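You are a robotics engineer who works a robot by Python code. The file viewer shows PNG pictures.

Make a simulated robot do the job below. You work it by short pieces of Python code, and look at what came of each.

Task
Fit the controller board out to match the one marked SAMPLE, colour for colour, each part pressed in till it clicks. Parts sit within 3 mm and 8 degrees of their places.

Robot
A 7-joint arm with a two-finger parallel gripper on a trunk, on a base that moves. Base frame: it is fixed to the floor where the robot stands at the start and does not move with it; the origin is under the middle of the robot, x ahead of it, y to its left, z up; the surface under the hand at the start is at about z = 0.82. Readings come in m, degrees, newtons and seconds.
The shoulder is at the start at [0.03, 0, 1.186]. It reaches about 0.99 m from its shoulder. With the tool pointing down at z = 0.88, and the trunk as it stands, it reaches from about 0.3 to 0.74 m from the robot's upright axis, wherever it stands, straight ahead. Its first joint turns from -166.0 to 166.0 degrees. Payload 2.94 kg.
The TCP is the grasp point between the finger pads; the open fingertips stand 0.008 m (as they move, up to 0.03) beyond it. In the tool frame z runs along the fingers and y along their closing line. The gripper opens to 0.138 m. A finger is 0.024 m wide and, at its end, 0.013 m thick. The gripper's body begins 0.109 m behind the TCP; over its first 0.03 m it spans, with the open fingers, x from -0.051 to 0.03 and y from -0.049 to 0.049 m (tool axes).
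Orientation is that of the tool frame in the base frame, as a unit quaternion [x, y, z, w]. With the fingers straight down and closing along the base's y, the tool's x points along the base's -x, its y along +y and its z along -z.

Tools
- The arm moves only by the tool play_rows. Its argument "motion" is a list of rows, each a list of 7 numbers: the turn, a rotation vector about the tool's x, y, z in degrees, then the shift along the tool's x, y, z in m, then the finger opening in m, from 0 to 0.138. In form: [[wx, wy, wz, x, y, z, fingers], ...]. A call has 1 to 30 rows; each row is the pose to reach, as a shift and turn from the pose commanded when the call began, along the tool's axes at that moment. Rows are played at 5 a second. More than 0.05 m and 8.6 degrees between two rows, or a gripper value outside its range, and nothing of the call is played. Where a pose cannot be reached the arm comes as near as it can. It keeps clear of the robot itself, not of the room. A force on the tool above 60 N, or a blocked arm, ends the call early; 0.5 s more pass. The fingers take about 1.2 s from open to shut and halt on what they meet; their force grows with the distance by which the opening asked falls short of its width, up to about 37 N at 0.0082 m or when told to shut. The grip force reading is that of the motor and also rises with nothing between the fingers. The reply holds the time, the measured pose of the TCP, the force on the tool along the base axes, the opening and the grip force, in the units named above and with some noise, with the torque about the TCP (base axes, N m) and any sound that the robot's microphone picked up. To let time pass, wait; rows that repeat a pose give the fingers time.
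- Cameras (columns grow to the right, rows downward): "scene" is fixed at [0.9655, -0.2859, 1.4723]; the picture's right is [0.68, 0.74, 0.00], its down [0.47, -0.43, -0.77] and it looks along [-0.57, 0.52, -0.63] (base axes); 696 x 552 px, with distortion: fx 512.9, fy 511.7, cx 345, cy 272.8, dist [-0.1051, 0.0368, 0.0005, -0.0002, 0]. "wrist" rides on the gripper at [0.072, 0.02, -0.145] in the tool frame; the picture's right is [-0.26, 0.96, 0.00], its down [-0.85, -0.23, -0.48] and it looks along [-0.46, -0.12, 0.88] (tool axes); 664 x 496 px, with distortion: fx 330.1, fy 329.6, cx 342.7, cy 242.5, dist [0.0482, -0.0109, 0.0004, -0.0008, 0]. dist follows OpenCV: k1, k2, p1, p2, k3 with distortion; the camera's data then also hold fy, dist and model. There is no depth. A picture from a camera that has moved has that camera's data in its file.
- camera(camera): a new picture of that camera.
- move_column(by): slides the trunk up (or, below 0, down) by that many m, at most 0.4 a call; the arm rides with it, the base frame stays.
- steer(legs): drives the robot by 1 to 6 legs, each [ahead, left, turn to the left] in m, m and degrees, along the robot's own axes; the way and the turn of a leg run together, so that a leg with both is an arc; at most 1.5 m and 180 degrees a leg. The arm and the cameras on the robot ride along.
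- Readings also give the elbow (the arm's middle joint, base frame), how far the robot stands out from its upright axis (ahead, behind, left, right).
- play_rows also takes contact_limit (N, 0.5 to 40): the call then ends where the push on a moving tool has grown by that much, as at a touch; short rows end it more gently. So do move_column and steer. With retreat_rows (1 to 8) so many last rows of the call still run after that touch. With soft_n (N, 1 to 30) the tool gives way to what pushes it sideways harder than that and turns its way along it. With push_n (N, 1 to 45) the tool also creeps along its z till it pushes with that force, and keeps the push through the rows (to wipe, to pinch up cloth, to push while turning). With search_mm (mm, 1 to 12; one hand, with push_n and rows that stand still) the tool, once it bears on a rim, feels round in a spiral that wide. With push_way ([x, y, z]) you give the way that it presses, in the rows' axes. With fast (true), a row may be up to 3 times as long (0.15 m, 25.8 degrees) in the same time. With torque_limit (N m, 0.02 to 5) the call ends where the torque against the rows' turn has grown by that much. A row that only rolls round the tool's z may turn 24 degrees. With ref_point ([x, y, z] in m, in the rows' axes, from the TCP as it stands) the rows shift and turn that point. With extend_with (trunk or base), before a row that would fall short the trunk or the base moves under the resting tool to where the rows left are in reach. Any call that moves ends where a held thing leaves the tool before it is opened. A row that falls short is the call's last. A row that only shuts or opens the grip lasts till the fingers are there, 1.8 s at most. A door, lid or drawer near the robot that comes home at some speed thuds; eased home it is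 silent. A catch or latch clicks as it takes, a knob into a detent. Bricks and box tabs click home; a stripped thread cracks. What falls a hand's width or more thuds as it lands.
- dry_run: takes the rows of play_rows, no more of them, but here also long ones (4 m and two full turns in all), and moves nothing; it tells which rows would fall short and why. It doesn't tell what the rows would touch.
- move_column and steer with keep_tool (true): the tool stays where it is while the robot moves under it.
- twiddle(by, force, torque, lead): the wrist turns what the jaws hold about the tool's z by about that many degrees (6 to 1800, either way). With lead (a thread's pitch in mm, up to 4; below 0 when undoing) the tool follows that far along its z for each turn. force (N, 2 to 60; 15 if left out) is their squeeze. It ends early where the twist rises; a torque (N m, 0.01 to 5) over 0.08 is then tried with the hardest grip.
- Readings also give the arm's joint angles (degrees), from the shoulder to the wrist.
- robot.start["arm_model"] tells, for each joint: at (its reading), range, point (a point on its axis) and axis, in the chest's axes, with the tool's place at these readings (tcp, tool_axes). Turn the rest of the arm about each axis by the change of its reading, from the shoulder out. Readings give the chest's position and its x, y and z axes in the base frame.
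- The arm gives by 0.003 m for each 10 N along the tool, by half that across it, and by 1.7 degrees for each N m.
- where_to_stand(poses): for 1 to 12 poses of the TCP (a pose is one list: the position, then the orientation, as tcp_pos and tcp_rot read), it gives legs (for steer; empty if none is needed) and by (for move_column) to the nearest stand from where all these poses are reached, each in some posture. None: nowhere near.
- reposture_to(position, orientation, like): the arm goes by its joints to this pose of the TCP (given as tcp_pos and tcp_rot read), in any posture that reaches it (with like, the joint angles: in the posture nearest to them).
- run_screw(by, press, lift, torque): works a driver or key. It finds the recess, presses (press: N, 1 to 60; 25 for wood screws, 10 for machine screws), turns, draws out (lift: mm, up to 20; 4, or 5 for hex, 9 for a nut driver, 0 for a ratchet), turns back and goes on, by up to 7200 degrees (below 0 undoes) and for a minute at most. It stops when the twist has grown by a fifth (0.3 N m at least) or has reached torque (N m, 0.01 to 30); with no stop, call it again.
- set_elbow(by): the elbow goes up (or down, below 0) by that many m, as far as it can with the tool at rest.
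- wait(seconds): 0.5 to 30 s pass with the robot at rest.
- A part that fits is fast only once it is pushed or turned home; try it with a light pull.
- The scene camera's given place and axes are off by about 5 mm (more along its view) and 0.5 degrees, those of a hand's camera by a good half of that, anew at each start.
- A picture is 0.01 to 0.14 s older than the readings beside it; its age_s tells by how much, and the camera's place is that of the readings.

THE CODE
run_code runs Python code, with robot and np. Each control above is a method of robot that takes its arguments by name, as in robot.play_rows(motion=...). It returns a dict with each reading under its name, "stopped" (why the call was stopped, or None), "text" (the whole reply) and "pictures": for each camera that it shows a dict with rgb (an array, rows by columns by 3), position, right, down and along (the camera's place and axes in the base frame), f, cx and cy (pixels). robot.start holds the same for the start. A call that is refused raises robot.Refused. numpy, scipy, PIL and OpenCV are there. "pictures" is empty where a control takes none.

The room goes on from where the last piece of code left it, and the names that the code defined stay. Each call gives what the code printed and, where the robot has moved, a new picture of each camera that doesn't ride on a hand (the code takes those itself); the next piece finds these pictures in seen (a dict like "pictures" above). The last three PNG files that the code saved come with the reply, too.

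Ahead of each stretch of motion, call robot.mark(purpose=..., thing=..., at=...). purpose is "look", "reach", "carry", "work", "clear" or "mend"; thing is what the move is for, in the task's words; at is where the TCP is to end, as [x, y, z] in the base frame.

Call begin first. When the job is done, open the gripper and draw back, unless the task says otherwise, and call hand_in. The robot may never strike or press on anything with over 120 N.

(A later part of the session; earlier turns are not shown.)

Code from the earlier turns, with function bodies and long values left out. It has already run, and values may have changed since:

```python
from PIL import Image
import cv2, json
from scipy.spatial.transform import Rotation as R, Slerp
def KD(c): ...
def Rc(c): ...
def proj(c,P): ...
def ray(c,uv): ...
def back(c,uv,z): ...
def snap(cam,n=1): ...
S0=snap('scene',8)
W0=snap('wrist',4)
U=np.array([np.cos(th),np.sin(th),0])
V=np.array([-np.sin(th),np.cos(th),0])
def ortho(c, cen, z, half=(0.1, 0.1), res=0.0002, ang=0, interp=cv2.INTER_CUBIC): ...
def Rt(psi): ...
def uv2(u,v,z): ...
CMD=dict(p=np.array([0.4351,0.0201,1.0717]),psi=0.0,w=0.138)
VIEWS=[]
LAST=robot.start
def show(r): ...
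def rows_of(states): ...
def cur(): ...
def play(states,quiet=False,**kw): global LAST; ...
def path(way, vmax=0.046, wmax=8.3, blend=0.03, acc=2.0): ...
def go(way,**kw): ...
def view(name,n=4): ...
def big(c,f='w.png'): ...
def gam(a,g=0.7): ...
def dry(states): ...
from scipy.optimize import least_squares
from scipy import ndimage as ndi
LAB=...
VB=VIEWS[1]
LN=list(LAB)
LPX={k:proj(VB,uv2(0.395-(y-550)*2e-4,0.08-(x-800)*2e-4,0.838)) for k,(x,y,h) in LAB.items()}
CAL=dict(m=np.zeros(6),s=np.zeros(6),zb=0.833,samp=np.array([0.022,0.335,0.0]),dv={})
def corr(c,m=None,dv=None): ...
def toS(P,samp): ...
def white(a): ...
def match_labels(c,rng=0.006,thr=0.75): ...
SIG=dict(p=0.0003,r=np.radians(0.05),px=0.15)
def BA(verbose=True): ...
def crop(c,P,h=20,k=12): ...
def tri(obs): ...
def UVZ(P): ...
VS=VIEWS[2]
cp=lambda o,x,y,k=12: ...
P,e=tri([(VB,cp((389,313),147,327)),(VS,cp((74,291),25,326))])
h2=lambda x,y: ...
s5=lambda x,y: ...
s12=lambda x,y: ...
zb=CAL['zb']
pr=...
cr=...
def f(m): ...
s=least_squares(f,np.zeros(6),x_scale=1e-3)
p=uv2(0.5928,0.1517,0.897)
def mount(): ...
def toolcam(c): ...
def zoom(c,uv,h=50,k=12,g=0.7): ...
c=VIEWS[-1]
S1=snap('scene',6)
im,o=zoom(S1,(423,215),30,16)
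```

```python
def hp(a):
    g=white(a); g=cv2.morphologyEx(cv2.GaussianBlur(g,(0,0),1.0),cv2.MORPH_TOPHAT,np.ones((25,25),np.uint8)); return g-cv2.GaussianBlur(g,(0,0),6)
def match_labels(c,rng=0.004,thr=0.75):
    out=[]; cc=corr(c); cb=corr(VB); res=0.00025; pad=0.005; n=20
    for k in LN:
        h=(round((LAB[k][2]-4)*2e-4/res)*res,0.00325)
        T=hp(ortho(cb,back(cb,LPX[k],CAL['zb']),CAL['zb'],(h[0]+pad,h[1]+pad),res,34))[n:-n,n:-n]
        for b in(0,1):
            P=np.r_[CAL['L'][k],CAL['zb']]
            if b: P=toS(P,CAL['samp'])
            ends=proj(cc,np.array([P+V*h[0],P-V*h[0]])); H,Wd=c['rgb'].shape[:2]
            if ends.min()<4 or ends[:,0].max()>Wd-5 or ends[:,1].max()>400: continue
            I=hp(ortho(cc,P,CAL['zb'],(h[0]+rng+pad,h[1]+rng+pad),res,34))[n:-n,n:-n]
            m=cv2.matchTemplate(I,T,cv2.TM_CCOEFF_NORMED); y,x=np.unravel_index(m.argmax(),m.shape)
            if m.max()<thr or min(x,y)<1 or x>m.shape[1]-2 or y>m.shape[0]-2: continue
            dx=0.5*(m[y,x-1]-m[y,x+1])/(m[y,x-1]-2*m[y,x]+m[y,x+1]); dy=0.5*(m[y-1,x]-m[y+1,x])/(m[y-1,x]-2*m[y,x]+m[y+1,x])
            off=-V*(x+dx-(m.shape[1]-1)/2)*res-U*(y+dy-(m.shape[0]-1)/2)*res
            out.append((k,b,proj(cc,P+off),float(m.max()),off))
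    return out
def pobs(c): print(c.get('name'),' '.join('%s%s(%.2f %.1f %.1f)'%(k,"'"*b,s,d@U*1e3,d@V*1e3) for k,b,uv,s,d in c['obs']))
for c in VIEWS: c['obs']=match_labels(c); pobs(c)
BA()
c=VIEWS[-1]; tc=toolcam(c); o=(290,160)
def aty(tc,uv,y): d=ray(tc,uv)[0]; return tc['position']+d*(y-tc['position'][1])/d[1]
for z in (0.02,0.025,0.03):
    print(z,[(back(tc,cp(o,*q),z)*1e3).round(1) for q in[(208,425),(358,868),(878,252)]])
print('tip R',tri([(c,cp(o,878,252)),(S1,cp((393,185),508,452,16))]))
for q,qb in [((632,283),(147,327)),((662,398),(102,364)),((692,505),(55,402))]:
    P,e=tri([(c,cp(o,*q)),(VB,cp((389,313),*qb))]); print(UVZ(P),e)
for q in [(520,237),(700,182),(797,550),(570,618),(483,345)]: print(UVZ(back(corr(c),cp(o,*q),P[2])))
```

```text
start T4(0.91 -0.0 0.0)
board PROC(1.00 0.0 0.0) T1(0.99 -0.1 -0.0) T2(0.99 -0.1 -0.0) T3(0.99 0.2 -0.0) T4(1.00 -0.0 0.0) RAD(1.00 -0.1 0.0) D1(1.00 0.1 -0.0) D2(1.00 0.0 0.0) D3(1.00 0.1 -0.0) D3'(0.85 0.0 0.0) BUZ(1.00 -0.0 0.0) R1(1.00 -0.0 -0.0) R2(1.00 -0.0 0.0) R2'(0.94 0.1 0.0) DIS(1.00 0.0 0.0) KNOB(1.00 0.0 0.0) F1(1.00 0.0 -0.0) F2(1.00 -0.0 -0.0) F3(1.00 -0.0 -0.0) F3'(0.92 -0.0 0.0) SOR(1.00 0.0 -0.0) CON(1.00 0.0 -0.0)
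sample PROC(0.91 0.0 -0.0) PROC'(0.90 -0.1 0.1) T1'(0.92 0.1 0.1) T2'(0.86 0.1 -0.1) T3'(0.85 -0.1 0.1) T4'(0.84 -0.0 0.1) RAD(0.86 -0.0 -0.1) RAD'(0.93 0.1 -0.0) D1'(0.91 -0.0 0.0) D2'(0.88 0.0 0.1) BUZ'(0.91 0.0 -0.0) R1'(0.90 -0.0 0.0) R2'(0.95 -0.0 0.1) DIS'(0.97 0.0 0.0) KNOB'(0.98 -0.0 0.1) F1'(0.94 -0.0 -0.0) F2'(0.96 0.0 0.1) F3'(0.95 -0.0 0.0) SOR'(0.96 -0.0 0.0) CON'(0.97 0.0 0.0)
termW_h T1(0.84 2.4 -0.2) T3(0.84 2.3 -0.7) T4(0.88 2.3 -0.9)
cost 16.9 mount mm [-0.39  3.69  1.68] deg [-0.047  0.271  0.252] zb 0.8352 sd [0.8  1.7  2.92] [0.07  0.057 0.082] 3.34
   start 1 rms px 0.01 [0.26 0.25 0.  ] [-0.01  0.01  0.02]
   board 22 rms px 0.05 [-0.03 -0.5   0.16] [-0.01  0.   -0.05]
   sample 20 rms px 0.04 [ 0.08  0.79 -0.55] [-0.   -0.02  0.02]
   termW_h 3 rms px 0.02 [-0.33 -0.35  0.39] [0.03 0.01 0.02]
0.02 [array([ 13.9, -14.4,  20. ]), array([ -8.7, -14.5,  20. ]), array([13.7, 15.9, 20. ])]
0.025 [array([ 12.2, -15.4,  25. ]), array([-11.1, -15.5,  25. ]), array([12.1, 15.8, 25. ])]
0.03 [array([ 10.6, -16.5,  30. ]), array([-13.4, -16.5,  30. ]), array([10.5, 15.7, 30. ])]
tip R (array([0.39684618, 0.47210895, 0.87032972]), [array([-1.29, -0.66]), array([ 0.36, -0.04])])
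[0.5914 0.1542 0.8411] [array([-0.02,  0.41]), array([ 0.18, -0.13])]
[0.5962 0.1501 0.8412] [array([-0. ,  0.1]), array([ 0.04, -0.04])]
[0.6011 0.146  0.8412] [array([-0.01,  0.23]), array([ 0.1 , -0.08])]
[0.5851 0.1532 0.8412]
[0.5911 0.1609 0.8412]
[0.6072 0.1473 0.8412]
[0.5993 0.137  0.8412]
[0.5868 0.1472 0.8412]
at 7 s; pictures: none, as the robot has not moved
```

```python
def poly(hx,hy,ch=0):
    p=[(hx,hy),(hx,-hy),(-hx,-hy)]+([(-hx,hy-ch),(-hx+ch,hy)] if ch else [(-hx,hy)]); return np.array(p,float)
def circ(r,n=16): a=np.arange(n)*2*np.pi/n; return r*np.c_[np.cos(a),-np.sin(a)]*(1+ (np.pi/n)**2/3)
def loop(p,z,off=(0,0)):
    q=np.c_[p+np.array(off),np.full(len(p),z)]*1e-3; return np.stack([q,np.roll(q,-1,0)],1)
def place(segs,P,phi): return R.from_euler('z',phi,degrees=True).apply(segs.reshape(-1,3)).reshape(segs.shape)+np.asarray(P)
def lin(c,g=1.0):
    return ((c['rgb'].astype(np.float32)/255)**g)*255
def find_edges(c,img,segs,rng,minlen=4,piece=14,pol=None):
    out=[]; ts=np.arange(-rng-1,rng+1.01,0.125); H,Wd=img.shape[:2]
    for i,s in enumerate(segs):
        a,b=proj(c,s); L=np.linalg.norm(b-a)
        if L<minlen or min(a.min(),b.min())<3 or max(a[0],b[0])>Wd-4: continue
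        n=np.array([-(b-a)[1],(b-a)[0]])/L; m=min(1.8/L,0.3); k=max(1,int(round(L/piece)))
        for j in range(k):
            t0=m+(1-2*m)*j/k; t1=m+(1-2*m)*(j+1)/k; tt=np.linspace(t0,t1,12)
            base=proj(c,s[0]+tt[:,None]*(s[1]-s[0])); g=base[:,None,:]+ts[None,:,None]*n
            pr=cv2.remap(img,g[...,0].astype(np.float32),g[...,1].astype(np.float32),cv2.INTER_CUBIC).mean(0)
            dd=ndi.gaussian_filter1d(pr,3,axis=0,order=1,mode='nearest')*8; d=np.linalg.norm(dd,axis=1)
            pk=[q for q in range(6,len(ts)-6) if d[q]>=d[q-1] and d[q]>d[q+1]]
            if not pk: continue
            q=max(pk,key=lambda q:d[q]*np.exp(-0.5*(ts[q]/(rng*0.7))**2))
            t=ts[q]+0.125*0.5*(d[q-1]-d[q+1])/(d[q-1]-2*d[q]+d[q+1]); tm=(t0+t1)/2
            if d[q]>2.5: out.append((i,tm,proj(c,s[0]+tm*(s[1]-s[0]))+t*n,n,min(1,d[q]/10)))
    return out
def edgefit(cs,fn,x0,sig=None,rngs=(3,2,1.2),g=1.0,**kw):
    if isinstance(cs,dict): cs=[cs]
    x0=np.array(x0,float); x=x0.copy(); imgs=[lin(c,g) for c in cs]; sig=np.full(len(x),1e3) if sig is None else np.array(sig,float)
    for rng in rngs:
        E=[find_edges(c,im,fn(x),rng,**kw) for c,im in zip(cs,imgs)]
        A=[[np.array(z) for z in zip(*e)] if e else None for e in E]
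        def f(x):
            S=fn(x); r=[]
            for c,a in zip(cs,A):
                if a is None: continue
                i,t,uv,n,w=a; r.append(((proj(c,S[i,0]+t[:,None]*(S[i,1]-S[i,0]))-uv)*n).sum(1)*w/0.2)
            return np.concatenate(r+[(x-x0)/sig])
        s=least_squares(f,x,loss='cauchy',f_scale=1.5 if rng<2.5 else 5); x=s.x
    r=s.fun[:-len(x)]*0.2
    return x,(len(r),round(float(np.median(np.abs(r))),2),round(float(np.abs(r).max()),2))
def overlay(c,segs,h=40,k=10,cen=None,g=0.7):
    uv=proj(c,segs); im,o=zoom(c,uv.reshape(-1,2).mean(0) if cen is None else cen,h,k,g); im=np.ascontiguousarray(im)
    for a,b in ((uv-o+.5)*k-.5): cv2.line(im,tuple(int(z) for z in np.round(a*16)),tuple(int(z) for z in np.round(b*16)),(255,0,255),1,cv2.LINE_AA,4)
    return im
def verts(p,z0,z1): return np.stack([np.c_[p,np.full(len(p),z0)],np.c_[p,np.full(len(p),z1)]],1)*1e-3
c=corr(VIEWS[-1]); Pt=uv2(0.5952,0.149,0.8408)
for g in (1,2.2):
    fn=lambda x: place(loop(poly(x[3],x[4],3.5),0),Pt+np.r_[x[:2],0]*1e-3,x[2])
    x,q=edgefit(c,fn,[0,0,84,6,10],g=g); print(g,x.round(2),q)
pl=poly(6,10,3.5)
Image.fromarray(np.hstack([overlay(corr(v),place(np.r_[loop(pl,0),loop(pl,-22),verts(pl,0,-22)],Pt+np.r_[x[:2],0]*1e-3,x[2]),26,10) for v in VIEWS[1:]])).save('o.png')
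# sockets: centre (px in the first top view), inner half sizes
SK=dict(mcu=(389,208,10,23),T1=(750,175,6.5,10.5),T2=(981,175,6.5,10.5),T3=(1213,175,6.5,10.5),T4=(1445,175,6.5,10.5),rad=(347,436,8.5,13.5),D1=(750,410,9.5,10.5),D2=(981,410,9.5,10.5),D3=(1213,410,9.5,10.5),buz=(1445,410,9,0),disp=(388,687,10.5,20),R1=(981,657,8.5,10.5),R2=(1213,657,8.5,10.5),F1=(981,888,5,10),F2=(1213,888,5,10),F3=(1445,888,5,10))
SOCK={}
for k,(x,y,hx,hy) in SK.items():
    P=back(corr(VB),proj(VB,uv2(0.395-(y-550)*2e-4,0.08-(x-800)*2e-4,0.838)),0.8415); SOCK[k]=dict(P=P,hx=hx,hy=hy,w=3.2)
def sock_segs(hx,hy,w,ch=4):
    if hy==0: return np.r_[loop(circ(hx,12),0),loop(circ(hx+w,12),0)]
    a=loop(poly(hx,hy,ch),0); return np.r_[a[[0,1,2,4]],loop(poly(hx+w,hy+w),0)]
for k in ['mcu','T1','T2','T3','D1']:
    s=SOCK[k]; fn=lambda x: place(sock_segs(x[4],x[5],x[6]),s['P']+x[:3]*1e-3,x[3])
    x,q=edgefit([corr(VB),c],fn,[0,0,0,34,s['hx'],s['hy'],3.2],rngs=(1.5,1.2,1)); print(k,UVZ(s['P']+x[:3]*1e-3),x.round(2),q)
```

```text
1 [6.000e-02 3.800e-01 8.427e+01 7.150e+00 1.064e+01] (8, 0.06, 1.43)
2.2 [ 3.000e-02 -1.100e-01  8.475e+01  6.580e+00  1.055e+01] (7, 0.03, 1.33)
mcu [0.4678 0.1633 0.8411] [ 1.22  1.75 -0.4  34.08  9.48 22.97  4.85] (27, 0.1, 0.86)
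T1 [0.473  0.0913 0.8409] [ 0.65  0.68 -0.55 33.75  6.56 10.58  3.39] (30, 0.06, 0.68)
T2 [0.4718 0.0468 0.8429] [-0.8   1.08  1.42 34.53  6.38 10.47  3.33] (23, 0.08, 1.12)
T3 [ 4.730e-01 -7.000e-04  8.411e-01] [ 1.38  0.31 -0.38 33.63  6.51 10.53  3.44] (24, 0.04, 0.17)
D1 [0.426  0.0912 0.8412] [ 0.26  0.33 -0.32 33.58  9.13 10.54  3.31] (21, 0.08, 0.44)
at 7 s; pictures: o.png
```

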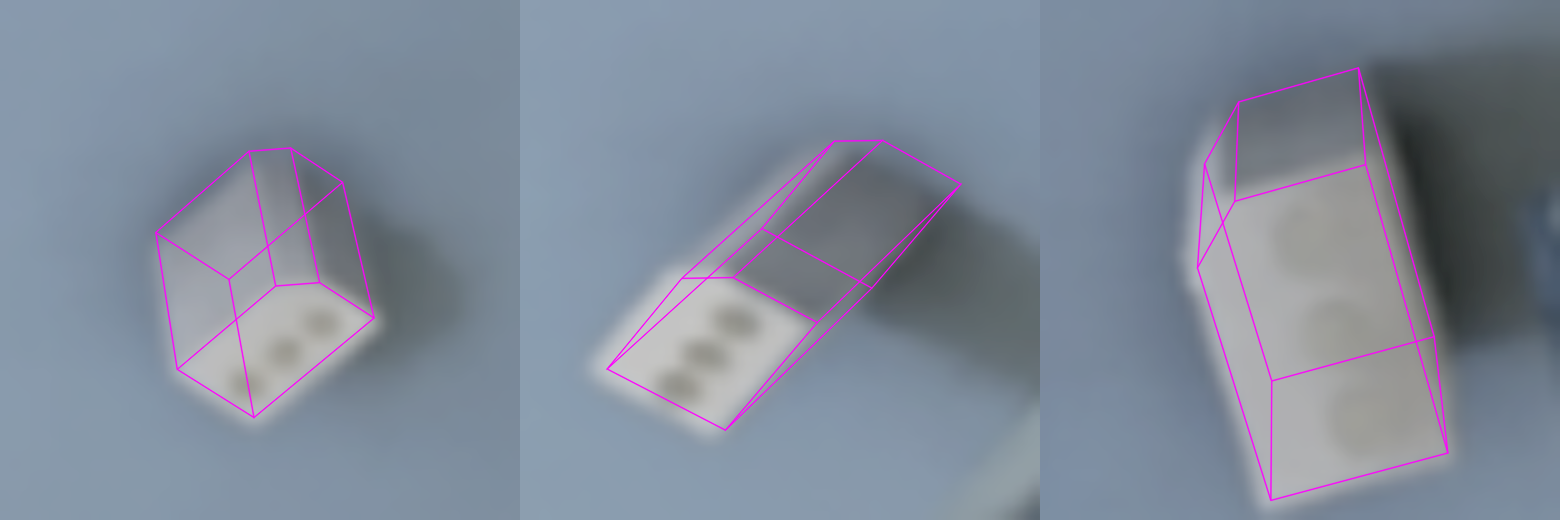

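```python
ZR=0.841; ZT=0.8198; TIP=0.0262
cb=corr(VB); Ls=np.array([CAL['L'][k] for k in['F1','F2','F3']]); d=np.mean([CAL['L'][a]-CAL['L'][b] for a,b in[('F1','F3'),('T1','T4'),('D1','D3')]],0); print('yaw',np.degrees(np.arctan2(d[1],d[0]))-90,np.linalg.norm(d)/(7/3))
ims=[]
for k,s in SOCK.items():
    P=np.r_[s['P'][:2],ZR]+uv2(0.0005,0,0); fn=lambda x: place(sock_segs(x[2],x[3] if s['hy'] else 0,x[4],0.01 if k[0]=='F' else 4),P+np.r_[x[:2],0]*1e-3,33.7)
    x,q=edgefit([cb] if k!='T4' else [c],fn,[0,0,s['hx'],s['hy'],3.2],sig=[2,2,1,1,0.05],rngs=(1.5,1.2,1),g=1.5); s['P']=P+np.r_[x[:2],0]*1e-3; print(k,UVZ(s['P']),x.round(2),q)
    ims.append(overlay(cb,fn(x),33,5,g=0.5))
Image.fromarray(np.vstack([np.hstack(ims[i:i+4]) for i in range(0,16,4)])).save('o.png')
def toolpose(c):
    cc=corr(c); tc=toolcam(c); Rw=R.from_matrix(Rc(cc).T)*R.from_matrix(Rc(tc).T).inv()
    return cc['position']-Rw.apply(tc['position']),Rw
def yaw(Rw): x=Rw.apply([-1,0,0]); return np.degrees(np.arctan2(x[1],x[0]))
p,Rw=toolpose(VIEWS[-1]); print(UVZ(p),UVZ(p+Rw.apply([0,0,TIP])),yaw(Rw),UVZ(CMD['p']),UVZ(LAST['tcp_pos']),Rw.apply([0,0,1]))
```

```text
yaw 33.899277337700966 0.045950642013480016
mcu [0.4672 0.1626 0.841 ] [ 0.69  0.61 10.28 23.86  3.2 ] (19, 0.07, 0.64)
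T1 [0.473  0.0911 0.841 ] [ 0.38  0.29  6.7  10.2   3.21] (9, 0.09, 0.2)
T2 [0.473  0.0455 0.841 ] [ 0.53  0.43  6.52 10.93  3.22] (11, 0.06, 0.62)
T3 [ 4.731e-01 -8.000e-04  8.410e-01] [ 1.08  0.02  6.66 10.68  3.2 ] (11, 0.03, 0.11)
T4 [ 0.4728 -0.0455  0.841 ] [0.5 0.8 6.7 9.1 3.2] (11, 0.01, 0.03)
rad [0.4212 0.1706 0.841 ] [ 0.16 -0.23  8.18 14.01  3.19] (13, 0.04, 0.12)
D1 [0.4262 0.0911 0.841 ] [ 0.04  0.06  9.28 10.3   3.2 ] (11, 0.07, 0.2)
D2 [0.426  0.0454 0.841 ] [ 0.15 -0.1   9.24 10.76  3.2 ] (13, 0.04, 0.19)
D3 [ 4.261e-01 -8.000e-04  8.410e-01] [ 0.57 -0.33  9.16 10.67  3.2 ] (13, 0.08, 0.43)
buz [ 0.4259 -0.0467  0.841 ] [ 0.71 -0.58  9.24 -0.    3.23] (23, 0.09, 0.35)
disp [0.3713 0.1635 0.841 ] [-0.57  0.53 10.14 20.1   3.16] (20, 0.08, 0.19)
R1 [0.3771 0.0454 0.841 ] [ 1.000e-02 -2.400e-01  8.180e+00  1.018e+01  3.200e+00] (12, 0.03, 0.18)
R2 [ 3.771e-01 -7.000e-04  8.410e-01] [ 0.31 -0.43  8.24 10.21  3.19] (12, 0.05, 0.16)
F1 [0.3312 0.0454 0.841 ] [-0.25 -0.37  4.72  9.75  3.15] (14, 0.07, 0.74)
F2 [ 3.309e-01 -6.000e-04  8.410e-01] [-0.22 -0.75  4.74  9.72  3.18] (14, 0.03, 0.29)
F3 [ 0.3309 -0.0466  0.841 ] [ 0.02 -1.07  4.61  9.73  3.19] (15, 0.07, 1.0)
[0.5927 0.1498 0.8958] [0.5928 0.1498 0.8696] -5.926306105902029 [0.5928 0.1517 0.897 ] [0.5925 0.149  0.8959] [ 0.00110215  0.00492212 -0.99998728]
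at 7 s; pictures: o.png
```

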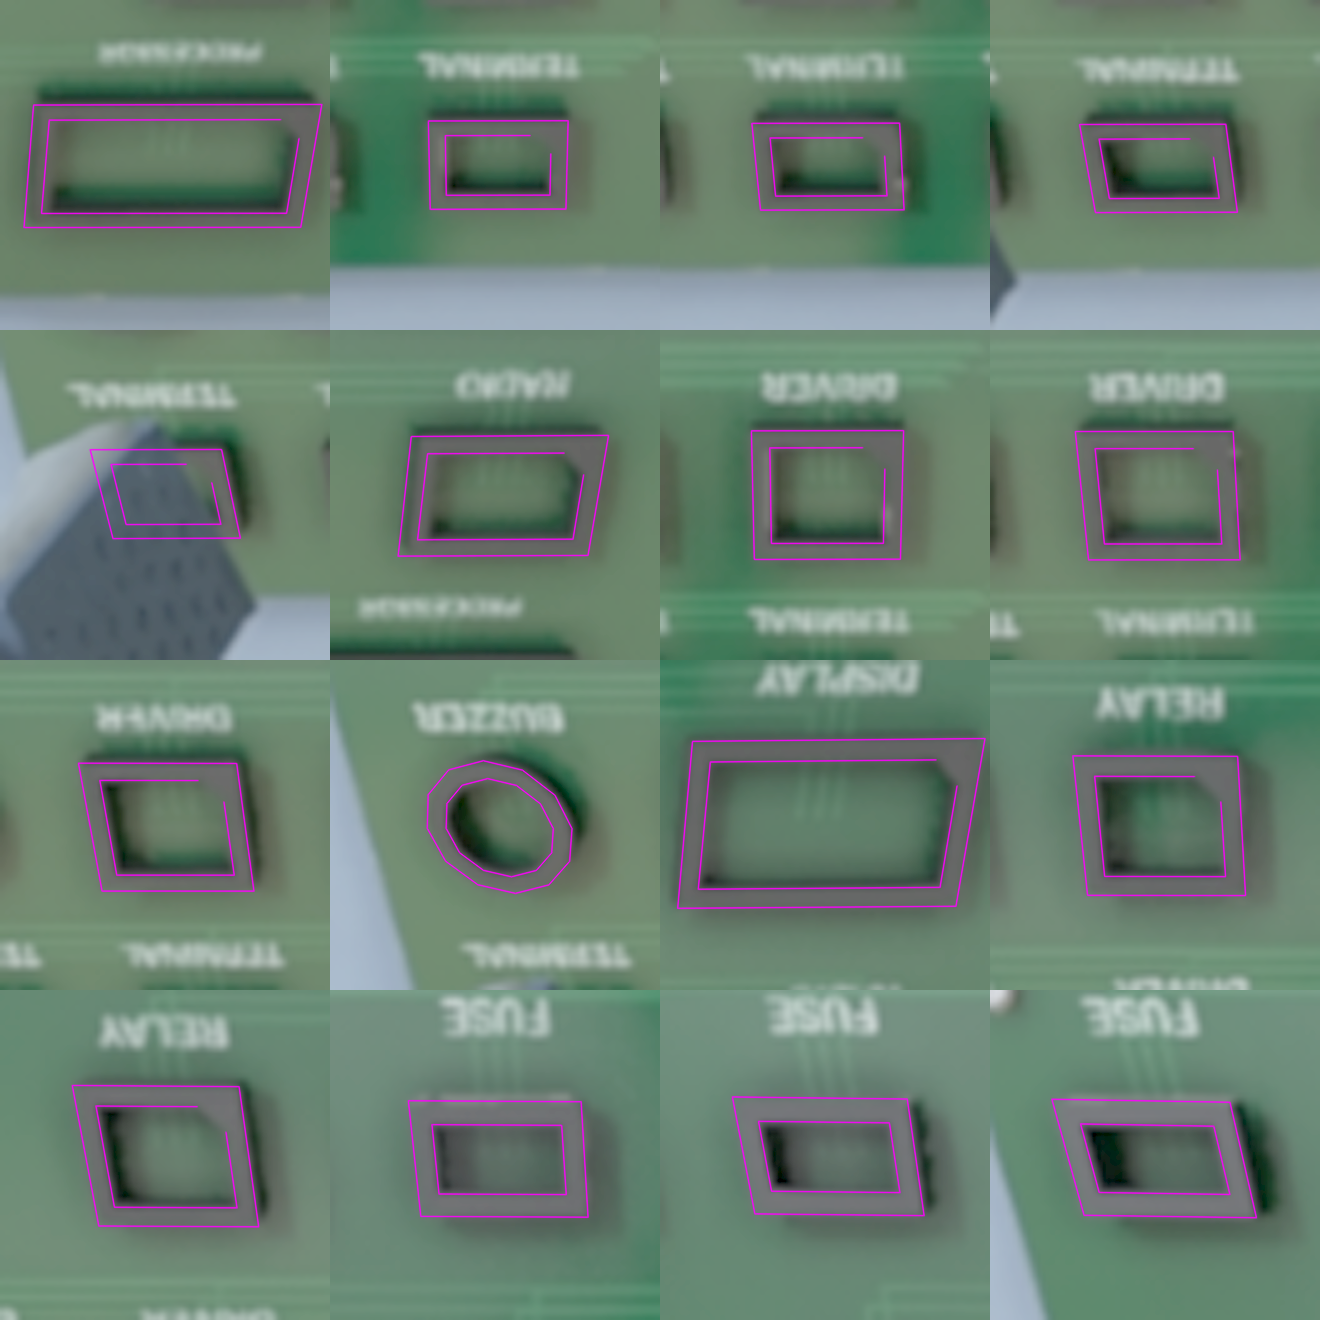

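```python
for k,(u,v,hx,hy) in dict(mcu=(0.4672,0.1633,10,24),T1=(.473,.0913,6.5,10.5),T2=(.473,.0453,6.5,10.5),T3=(.473,-.0007,6.5,10.5),T4=(.473,-.0467,6.5,10.5),rad=(.4212,.1708,8,14),D1=(.4261,.0913,9,10.5),D2=(.4261,.0453,9,10.5),D3=(.426,-.0007,9,10.5),buz=(.426,-.0467,9,0),disp=(.3712,.1633,10,20),R1=(.3771,.0453,8,10),R2=(.3771,-.0007,8,10),F1=(.3311,.0453,4.5,9.5),F2=(.331,-.0007,4.5,9.5),F3=(.331,-.0467,4.5,9.5)).items():
    SOCK[k]=dict(P=uv2(u,v,ZR),hx=hx+.2,hy=hy+.2 if hy else 0)
LREF=np.array([np.r_[CAL['L'][k],CAL['zb']] for k in LN])
def B2W(P):
    L=np.array([np.r_[CAL['L'][k],CAL['zb']] for k in LN]); a=(LREF-LREF.mean(0))@[1,1j,0]; b=(L-L.mean(0))@[1,1j,0]; s=(a.conj()@b)/(a.conj()@a)
    d=np.asarray(P)-LREF.mean(0); z=s*(d[0]+1j*d[1]); return L.mean(0)+np.array([z.real,z.imag,d[2]*abs(s)]),33.97+np.degrees(np.angle(s))
c2=snap('wrist',4); print(c2['position'],VIEWS[-1]['position'],cv2.phaseCorrelate(white(c2['rgb'])[:200,:250].astype(float),white(VIEWS[-1]['rgb'])[:200,:250].astype(float)))
p,Rw=toolpose(VIEWS[-1]); tip=p+Rw.apply([0,0,TIP])
tgt=np.r_[Pt[:2]+np.array([0.03,-0.11])*1e-3,0.8408-0.0105]
g=CMD['p']+tgt-tip; print(UVZ(g))
robot.mark(purpose='reach',thing='white terminal',at=list(g))
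r=go([np.r_[g,-5.3,0.022]],vmax=0.02)
c=view('termW_g',4); p,Rw=toolpose(c); print(UVZ(p+Rw.apply([0,0,TIP])),UVZ(tgt))
pl=poly(6.5,10.5,4)
Image.fromarray(overlay(corr(c),place(np.r_[loop(pl,0),loop(pl,-21),verts(pl,0,-21)],Pt,84.6),50,10)).save('o.png')
```

```text
[0.3383 0.4828 1.0417] [0.3383 0.4828 1.0417] ((-0.01705545947821463, -0.013977498714012881), 0.9884125660379871)
[0.5951 0.1507 0.8577]
t 8.2 stop None tcp [0.4092, 0.4574, 0.8586] rot [0.049, 0.999, 0.0, 0.0] F [-0.1, 0.1, 0.2] T [-0.01, -0.02, 0.0] w 0.0218 g 0.0
    joint angles: [-46.6, 57.5, 5.9, 77.3, -7.0, 45.7, 60.1] | joints allow a turn about the tool's z of: [150.0, -260.0] | chest position: [-0.0001, 0.0003, 1.186]
[0.5944 0.1503 0.8316] [0.5952 0.1489 0.8303]
at 8 s; pictures: scene, o.png
```

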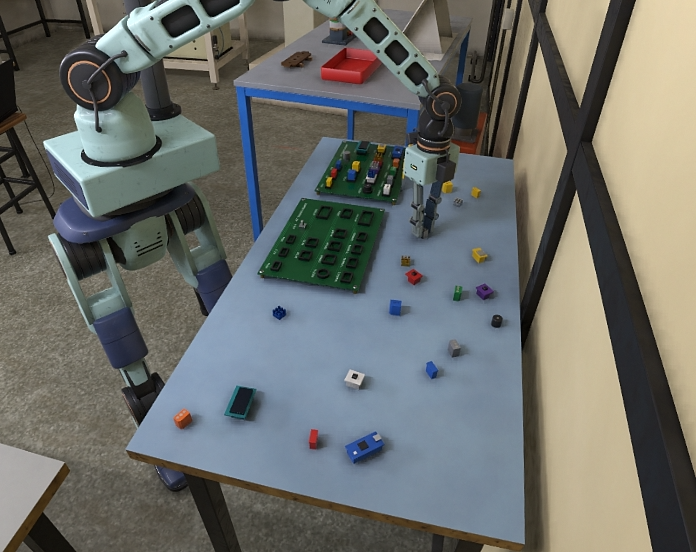

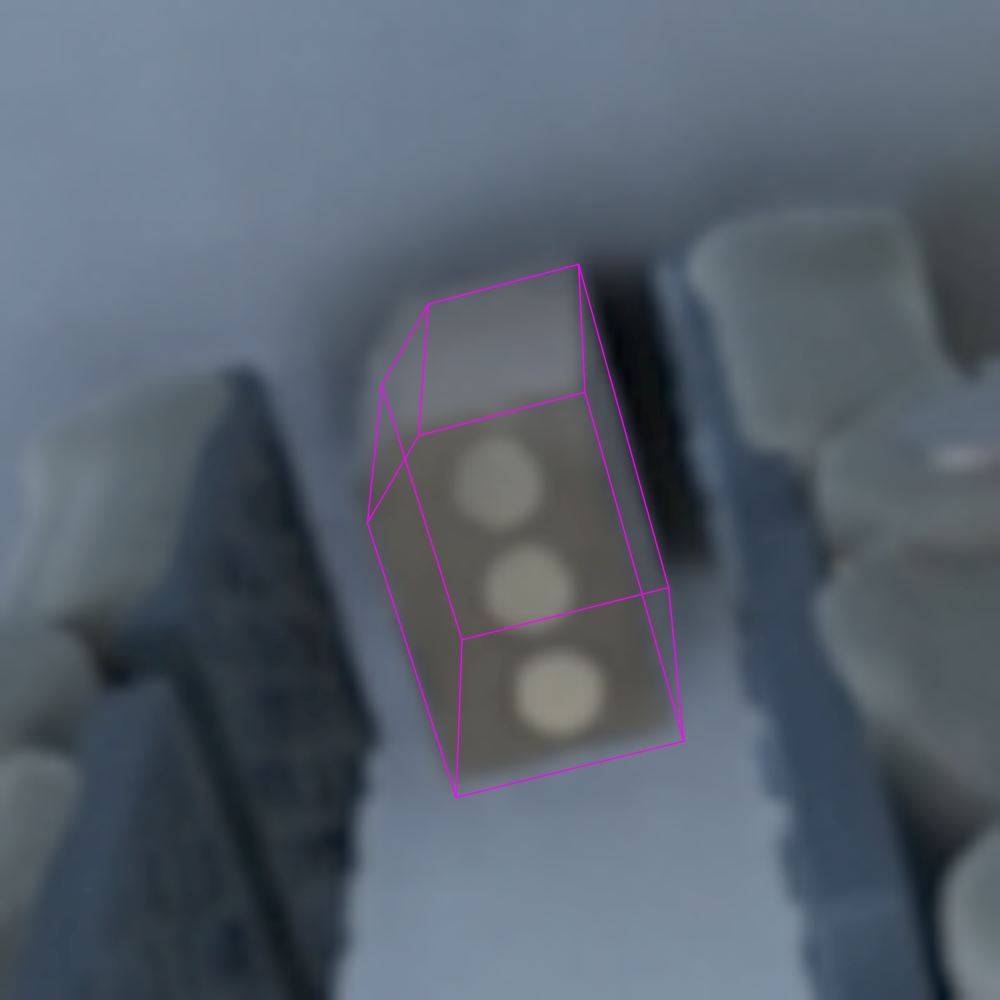

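```python
s=cur(); s[4]=0.0
r=play([s])
c=view('termW_c',6); p,Rw=toolpose(c); print(UVZ(p))
tc=toolcam(c)
# 'hand' frame: origin TCP, z up, x ahead (psi), y left
def handcam(c):
    tc=toolcam(c); F=np.array([-1,1,-1.]); o=dict(tc)
    for k in('position','right','down','along'): o[k]=tc[k]*F
    return o
hc=handcam(c); z0=(0.8408-p[2])*1e3
segs=np.r_[loop(pl,0),loop(pl,-21)[[3,4]],verts(pl,0,-21)[[0,4]]]
fn=lambda x: place(segs,x[:3]*1e-3,x[3])
x,q=edgefit(hc,fn,[0.5,0,z0,90],sig=[3,1,0.5,1],g=1.5); print(z0,x.round(2),q)
Image.fromarray(np.hstack([overlay(hc,fn(x),36,10),overlay(hc,fn(x)[:0],36,10,cen=proj(hc,fn(x)).reshape(-1,2).mean(0))])).save('o.png'); big(c)
```

```text
t 9.0 stop None tcp [0.4092, 0.4574, 0.8588] rot [0.049, 0.999, 0.0, 0.0] F [-1.1, -1.2, 0.6] T [0.0, 0.0, 0.03] w 0.0134 g 36.7
    mean force: [0.1, 0.03, -0.08] | joint angles: [-46.6, 57.4, 5.9, 77.3, -7.0, 45.7, 60.1] | joints allow a turn about the tool's z of: [150.0, -260.0] | chest position: [-0.0002, 0.0003, 1.186]
[0.5945 0.1502 0.8582]
-17.369151068605593 [  0.76   1.16 -17.58  90.97] (8, 0.14, 0.47)
at 9 s; pictures: scene, o.png, w.png
```

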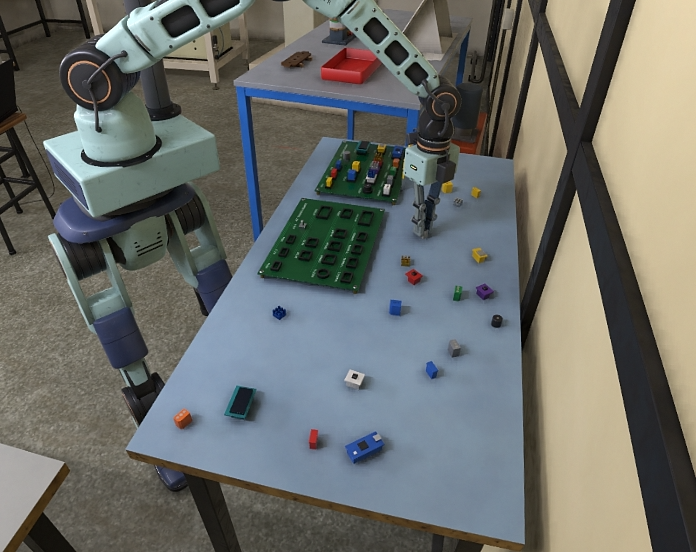

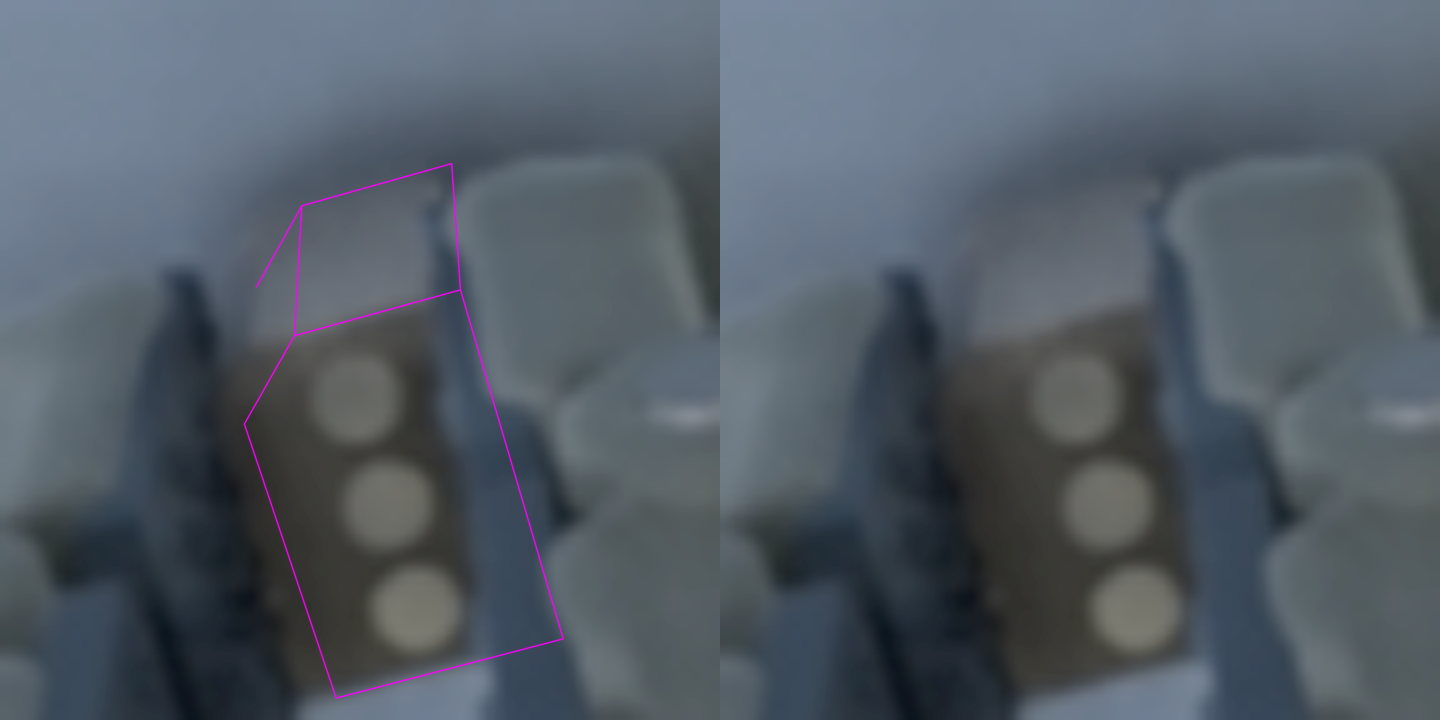

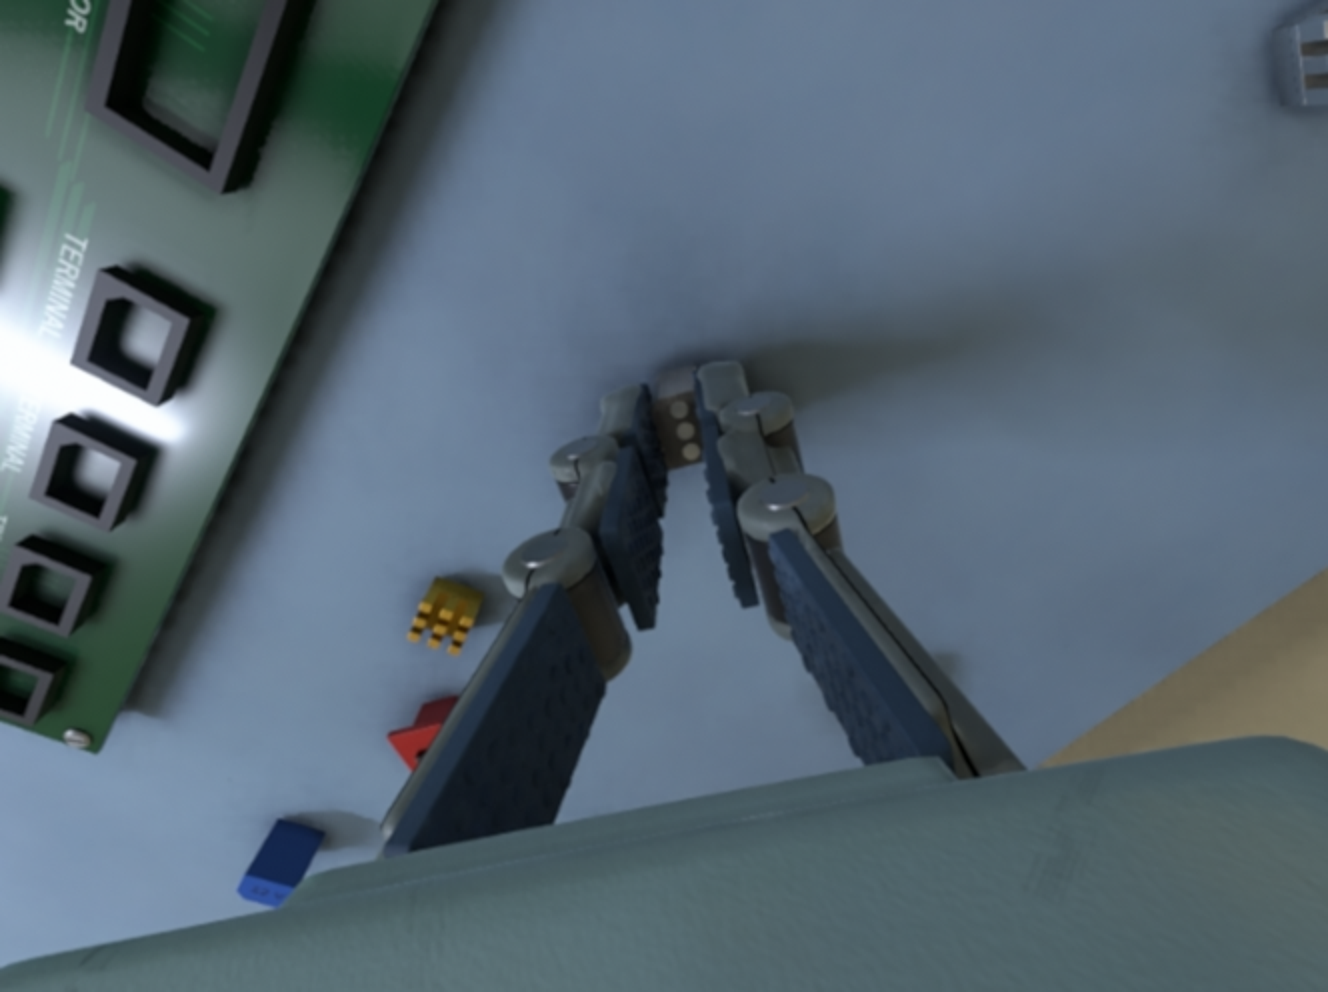

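```python
def screws(a,b,r): return np.concatenate([loop(circ(r,6),0.3,(a,k*b)) for k in(-1,0,1)])
cg=handcam(VIEWS[-2]); fn=lambda x: place(np.r_[loop(poly(x[4],x[5],4),0)[[0,1,2,4]],screws(*x[6:9])],x[:3]*1e-3,x[3])
x,q=edgefit(cg,fn,[0.8,0,-17.4,90,6.5,10.5,1.5,6.3,2.3],sig=[3,3,.01,2,1,1,1,1,1],g=1.5,minlen=3,rngs=(2,1.5,1.2)); print(x.round(2),q)
SCR=x[6:9].copy()
fn=lambda x: place(np.r_[loop(pl,0)[[1,4]],screws(*SCR)],x[:3]*1e-3,x[3])
x,q=edgefit(hc,fn,[0.8,0,-17.4,90],sig=[3,3,.01,2],g=1.5,minlen=3,rngs=(2,1.5,1.2)); print(x.round(2),q); INH=x
P,by=B2W(SOCK['T4']['P']); psi=by-90
h=P+np.array([0,0,0.004+0.021])-R.from_euler('z',psi,degrees=True).apply(INH[:3]*1e-3)
robot.mark(purpose='carry',thing='white terminal',at=list(h))
s=cur()
r=go([np.r_[s[:2],0.915,s[3]-3,0],np.r_[h[:2],0.925,psi,0],np.r_[h,psi,0]],blend=0.03,acc=3)
c=view('termW_s',6); c['obs']=match_labels(c); pobs(c); big(c); BA()
```

```text
[  0.84  -0.74 -17.4   90.02   6.6   10.4    0.92   6.31   2.38] (26, 0.07, 0.38)
[  0.69  -0.24 -17.4   89.67] (21, 0.12, 0.32)
t 11.6 stop None tcp [0.4205, 0.2269, 0.881] rot [0.47, 0.883, 0.002, 0.0] F [-0.3, -0.8, 0.1] T [0.03, 0.01, -0.01] w 0.0134 g 37.6
    joint angles: [-33.6, 38.8, -4.1, 112.8, 5.5, 28.4, 81.6] | joints allow a turn about the tool's z of: [140.0, -310.0] | chest position: [-0.0001, 0.0003, 1.1862]
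termW_s T3(0.78 0.5 0.2) D2(0.84 0.0 0.4) BUZ(0.85 0.1 -0.1) R1(0.85 -0.5 0.4) R2(0.88 -0.3 0.0) F2(0.93 -0.8 -0.0) F3(0.92 -0.7 -0.3)
cost 24.3 mount mm [-0.65  4.04  1.85] deg [-0.067  0.305  0.287] zb 0.8356 sd [0.51 1.64 2.95] [0.047 0.055 0.08 ] 3.38
   start 1 rms px 0.01 [ 0.4   0.23 -0.08] [-0.01  0.02  0.02]
   board 22 rms px 0.05 [-0.06 -0.38 -0.06] [-0.01 -0.02 -0.08]
   sample 20 rms px 0.04 [-0.08  0.85 -0.82] [-0.01 -0.04 -0.02]
   termW_h 3 rms px 0.04 [-0.05 -0.2   0.14] [0.01 0.01 0.  ]
   termW_s 7 rms px 0.04 [-0.2  -0.23  0.93] [0.01 0.04 0.08]
at 12 s; pictures: scene, w.png
```

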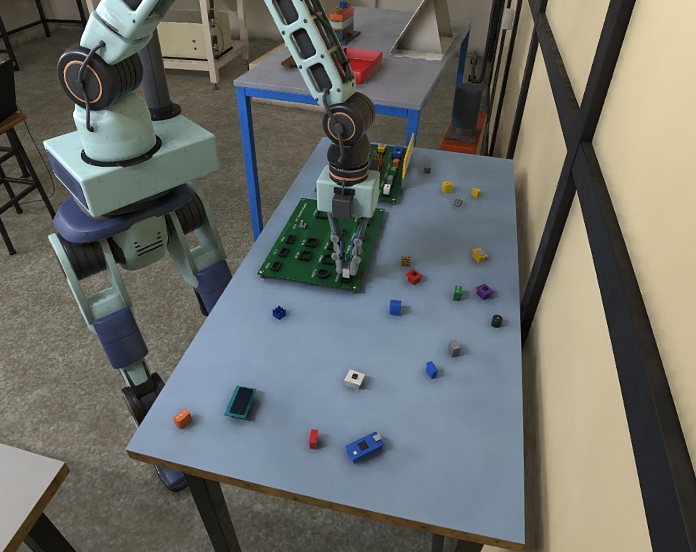

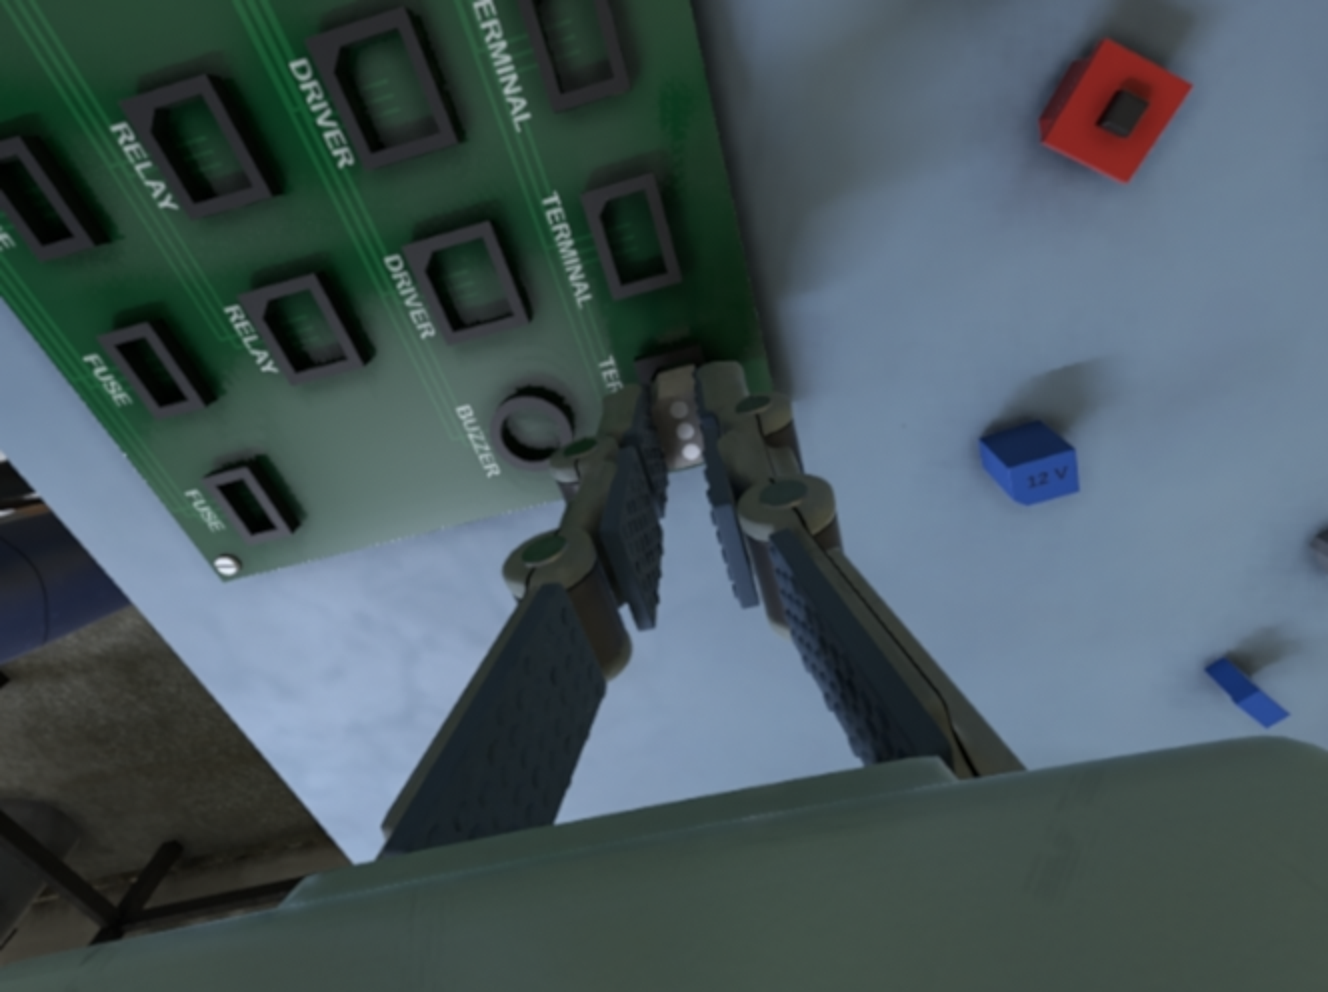

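```python
def label_px(c):
    cc=corr(c); return np.mean([np.linalg.norm(np.r_[CAL['L'][o[0]],CAL['zb']]-cc['position']) for o in c['obs']])
def sock_check(c,keys):
    cc=corr(c); out=[]
    for k in keys:
        s=SOCK[k]; P,by=B2W(s['P']); sg=sock_segs(s['hx'],s['hy'],3.2,0.01 if k[0]=='F' else 4)
        fn=lambda x: place(sg,P+uv2(x[0],x[1],0)*1e-3,by+x[2])
        x,q=edgefit(cc,fn,[0,0,0],sig=[2,2,1],rngs=(1.5,1.2,1),g=1.5); print('  ',k,x.round(2),q); out.append(x)
    return np.array(out)
c=VIEWS[-1]; sock_check(c,['T3','D3','D2','R2','R1','F2','F3'])
hc=handcam(c); x,q=edgefit(hc,fn,[0.8,0,-17.4,90],sig=[3,3,.01,2],g=1.5,minlen=3,rngs=(2,1.5,1.2)); print(x.round(2),q); INH=x
p,Rw=toolpose(c); Rh=Rw*R.from_quat([0,1,0,0]).inv()
P,by=B2W(SOCK['T4']['P']); bot=p+Rh.apply((INH[:3]-[0,0,21])*1e-3)
print('tool',UVZ(p),'cmd',UVZ(CMD['p']),'read',UVZ(LAST['tcp_pos']),'bottom-socket',UVZ(bot-P),'yaw',yaw(Rw)+90-by,'tilt',np.degrees(UVZ(Rw.apply([0,0,1]))[:2]))
segs=np.r_[place(sock_segs(6.7,10.7,3.2),P,by),p+Rh.apply(place(np.r_[loop(pl,0),loop(pl,-21)],INH[:3]*1e-3,90).reshape(-1,3)).reshape(-1,2,3)]
cen=proj(corr(c),P)
Image.fromarray(np.hstack([overlay(corr(c),segs,36,10,cen),overlay(corr(c),segs[:0],36,10,cen)])).save('o.png')
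c2=snap('wrist',1); print(c2['position'],c['position'])
```

```text
T3 [-0.1  -0.1  -0.08] (22, 0.04, 0.27)
   D3 [-0.15 -0.01 -0.04] (23, 0.03, 0.14)
   D2 [-0.22  0.05 -0.03] (20, 0.05, 0.32)
   R2 [-0.27  0.06 -0.15] (22, 0.04, 0.38)
   R1 [-0.26  0.08 -0.1 ] (24, 0.08, 0.33)
   F2 [-0.26  0.16 -0.01] (20, 0.04, 0.14)
   F3 [-0.28  0.1   0.12] (16, 0.08, 0.18)
[  1.25  -0.72 -17.4   89.79] (21, 0.09, 0.43)
tool [ 0.4745 -0.0469  0.882 ] cmd [ 0.4732 -0.046   0.8834] read [ 0.4755 -0.047   0.881 ] bottom-socket [ 0.0005 -0.0012  0.0022] yaw -0.045943685308714066 tilt [ 0.26929016 -0.0515662 ]
[0.3953 0.2974 1.0283] [0.3953 0.2974 1.0283]
at 12 s; pictures: o.png
```

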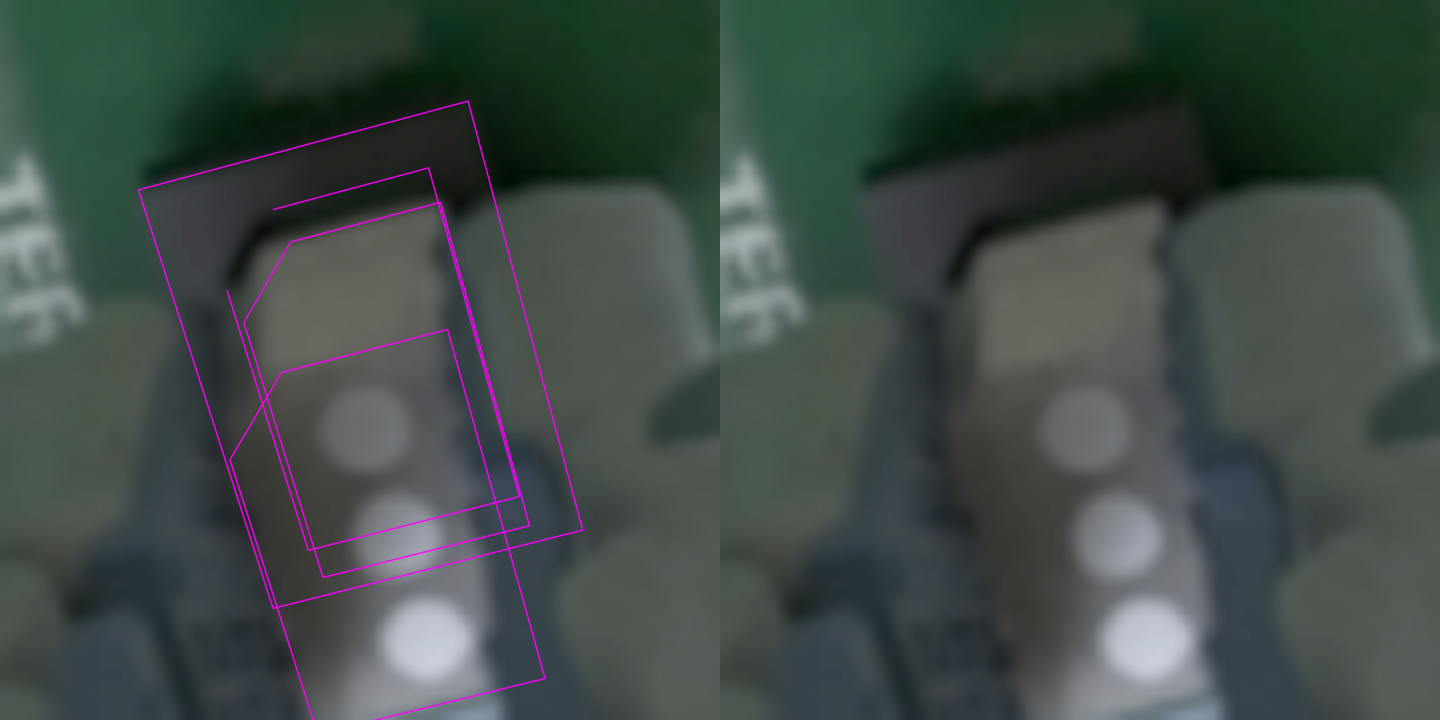

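```python
def locate(c,keys=None,verbose=True):
    # pose of this one picture against the board (labels), prior from the readings
    c['obs']=match_labels(c); ob=c['obs']
    P=np.array([toS(np.r_[CAL['L'][k],CAL['zb']],CAL['samp']) if b else np.r_[CAL['L'][k],CAL['zb']] for k,b,*_ in ob]); uv=np.array([o[2] for o in ob])
    if len(ob):
        f=lambda d: np.r_[(proj(corr(c,None,d),P)-uv).ravel()/SIG['px'],d[:3]/SIG['p'],d[3:]/SIG['r']]
        s=least_squares(f,np.zeros(6),x_scale=1e-3); s=least_squares(f,s.x,x_scale=1e-3,loss='soft_l1',f_scale=2); CAL['dv'][c['name']]=s.x
        if verbose: print(c['name'],len(ob),'labels, rms',(np.sqrt(np.mean(s.fun[:-6]**2))*SIG['px']).round(2),(s.x[:3]*1e3).round(2),np.degrees(s.x[3:]).round(2))
def rel(c,P,by,inh,hgt):
    p,Rw=toolpose(c); Rh=Rw*R.from_quat([0,1,0,0]).inv(); bot=p+Rh.apply((inh[:3]-[0,0,hgt])*1e-3)
    dy=(yaw(Rw)+inh[3]-by+180)%360-180
    print('tool-cmd',UVZ(p-CMD['p'])*1e3,'read-cmd',UVZ(LAST['tcp_pos']-CMD['p'])*1e3,'bottom-socket',UVZ((bot-P)*1e3).round(2),'yaw',round(dy,2),'tilt',np.degrees(UVZ(Rw.apply([0,0,1]))[:2]).round(2))
    return bot-P,dy
INH[3]=90
s=cur(); s[:3]+=uv2(-0.0003,0.0007,-0.0005)
r=go([s])
c=view('termW_s2',6); locate(c); rel(c,P,by,INH,21)
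```

```text
t 12.2 stop None tcp [0.418, 0.2278, 0.8825] rot [0.47, 0.883, 0.002, 0.0] F [-0.7, -0.3, -0.4] T [-0.01, 0.03, 0.08] w 0.0134 g 36.5
    joint angles: [-33.8, 38.8, -4.2, 112.8, 5.5, 28.4, 81.7] | joints allow a turn about the tool's z of: [140.0, -310.0] | chest position: [-0.0002, 0.0003, 1.1861]
termW_s2 7 labels, rms 0.04 [1.24 1.   1.84] [ 0.01  0.17 -0.02]
tool-cmd [ 1.5 -1.  -0.9] read-cmd [ 1.   0.4 -0.4] bottom-socket [ 0.51 -0.67  2.25] yaw -0.01 tilt [ 0.3  -0.06]
at 12 s; pictures: scene
```

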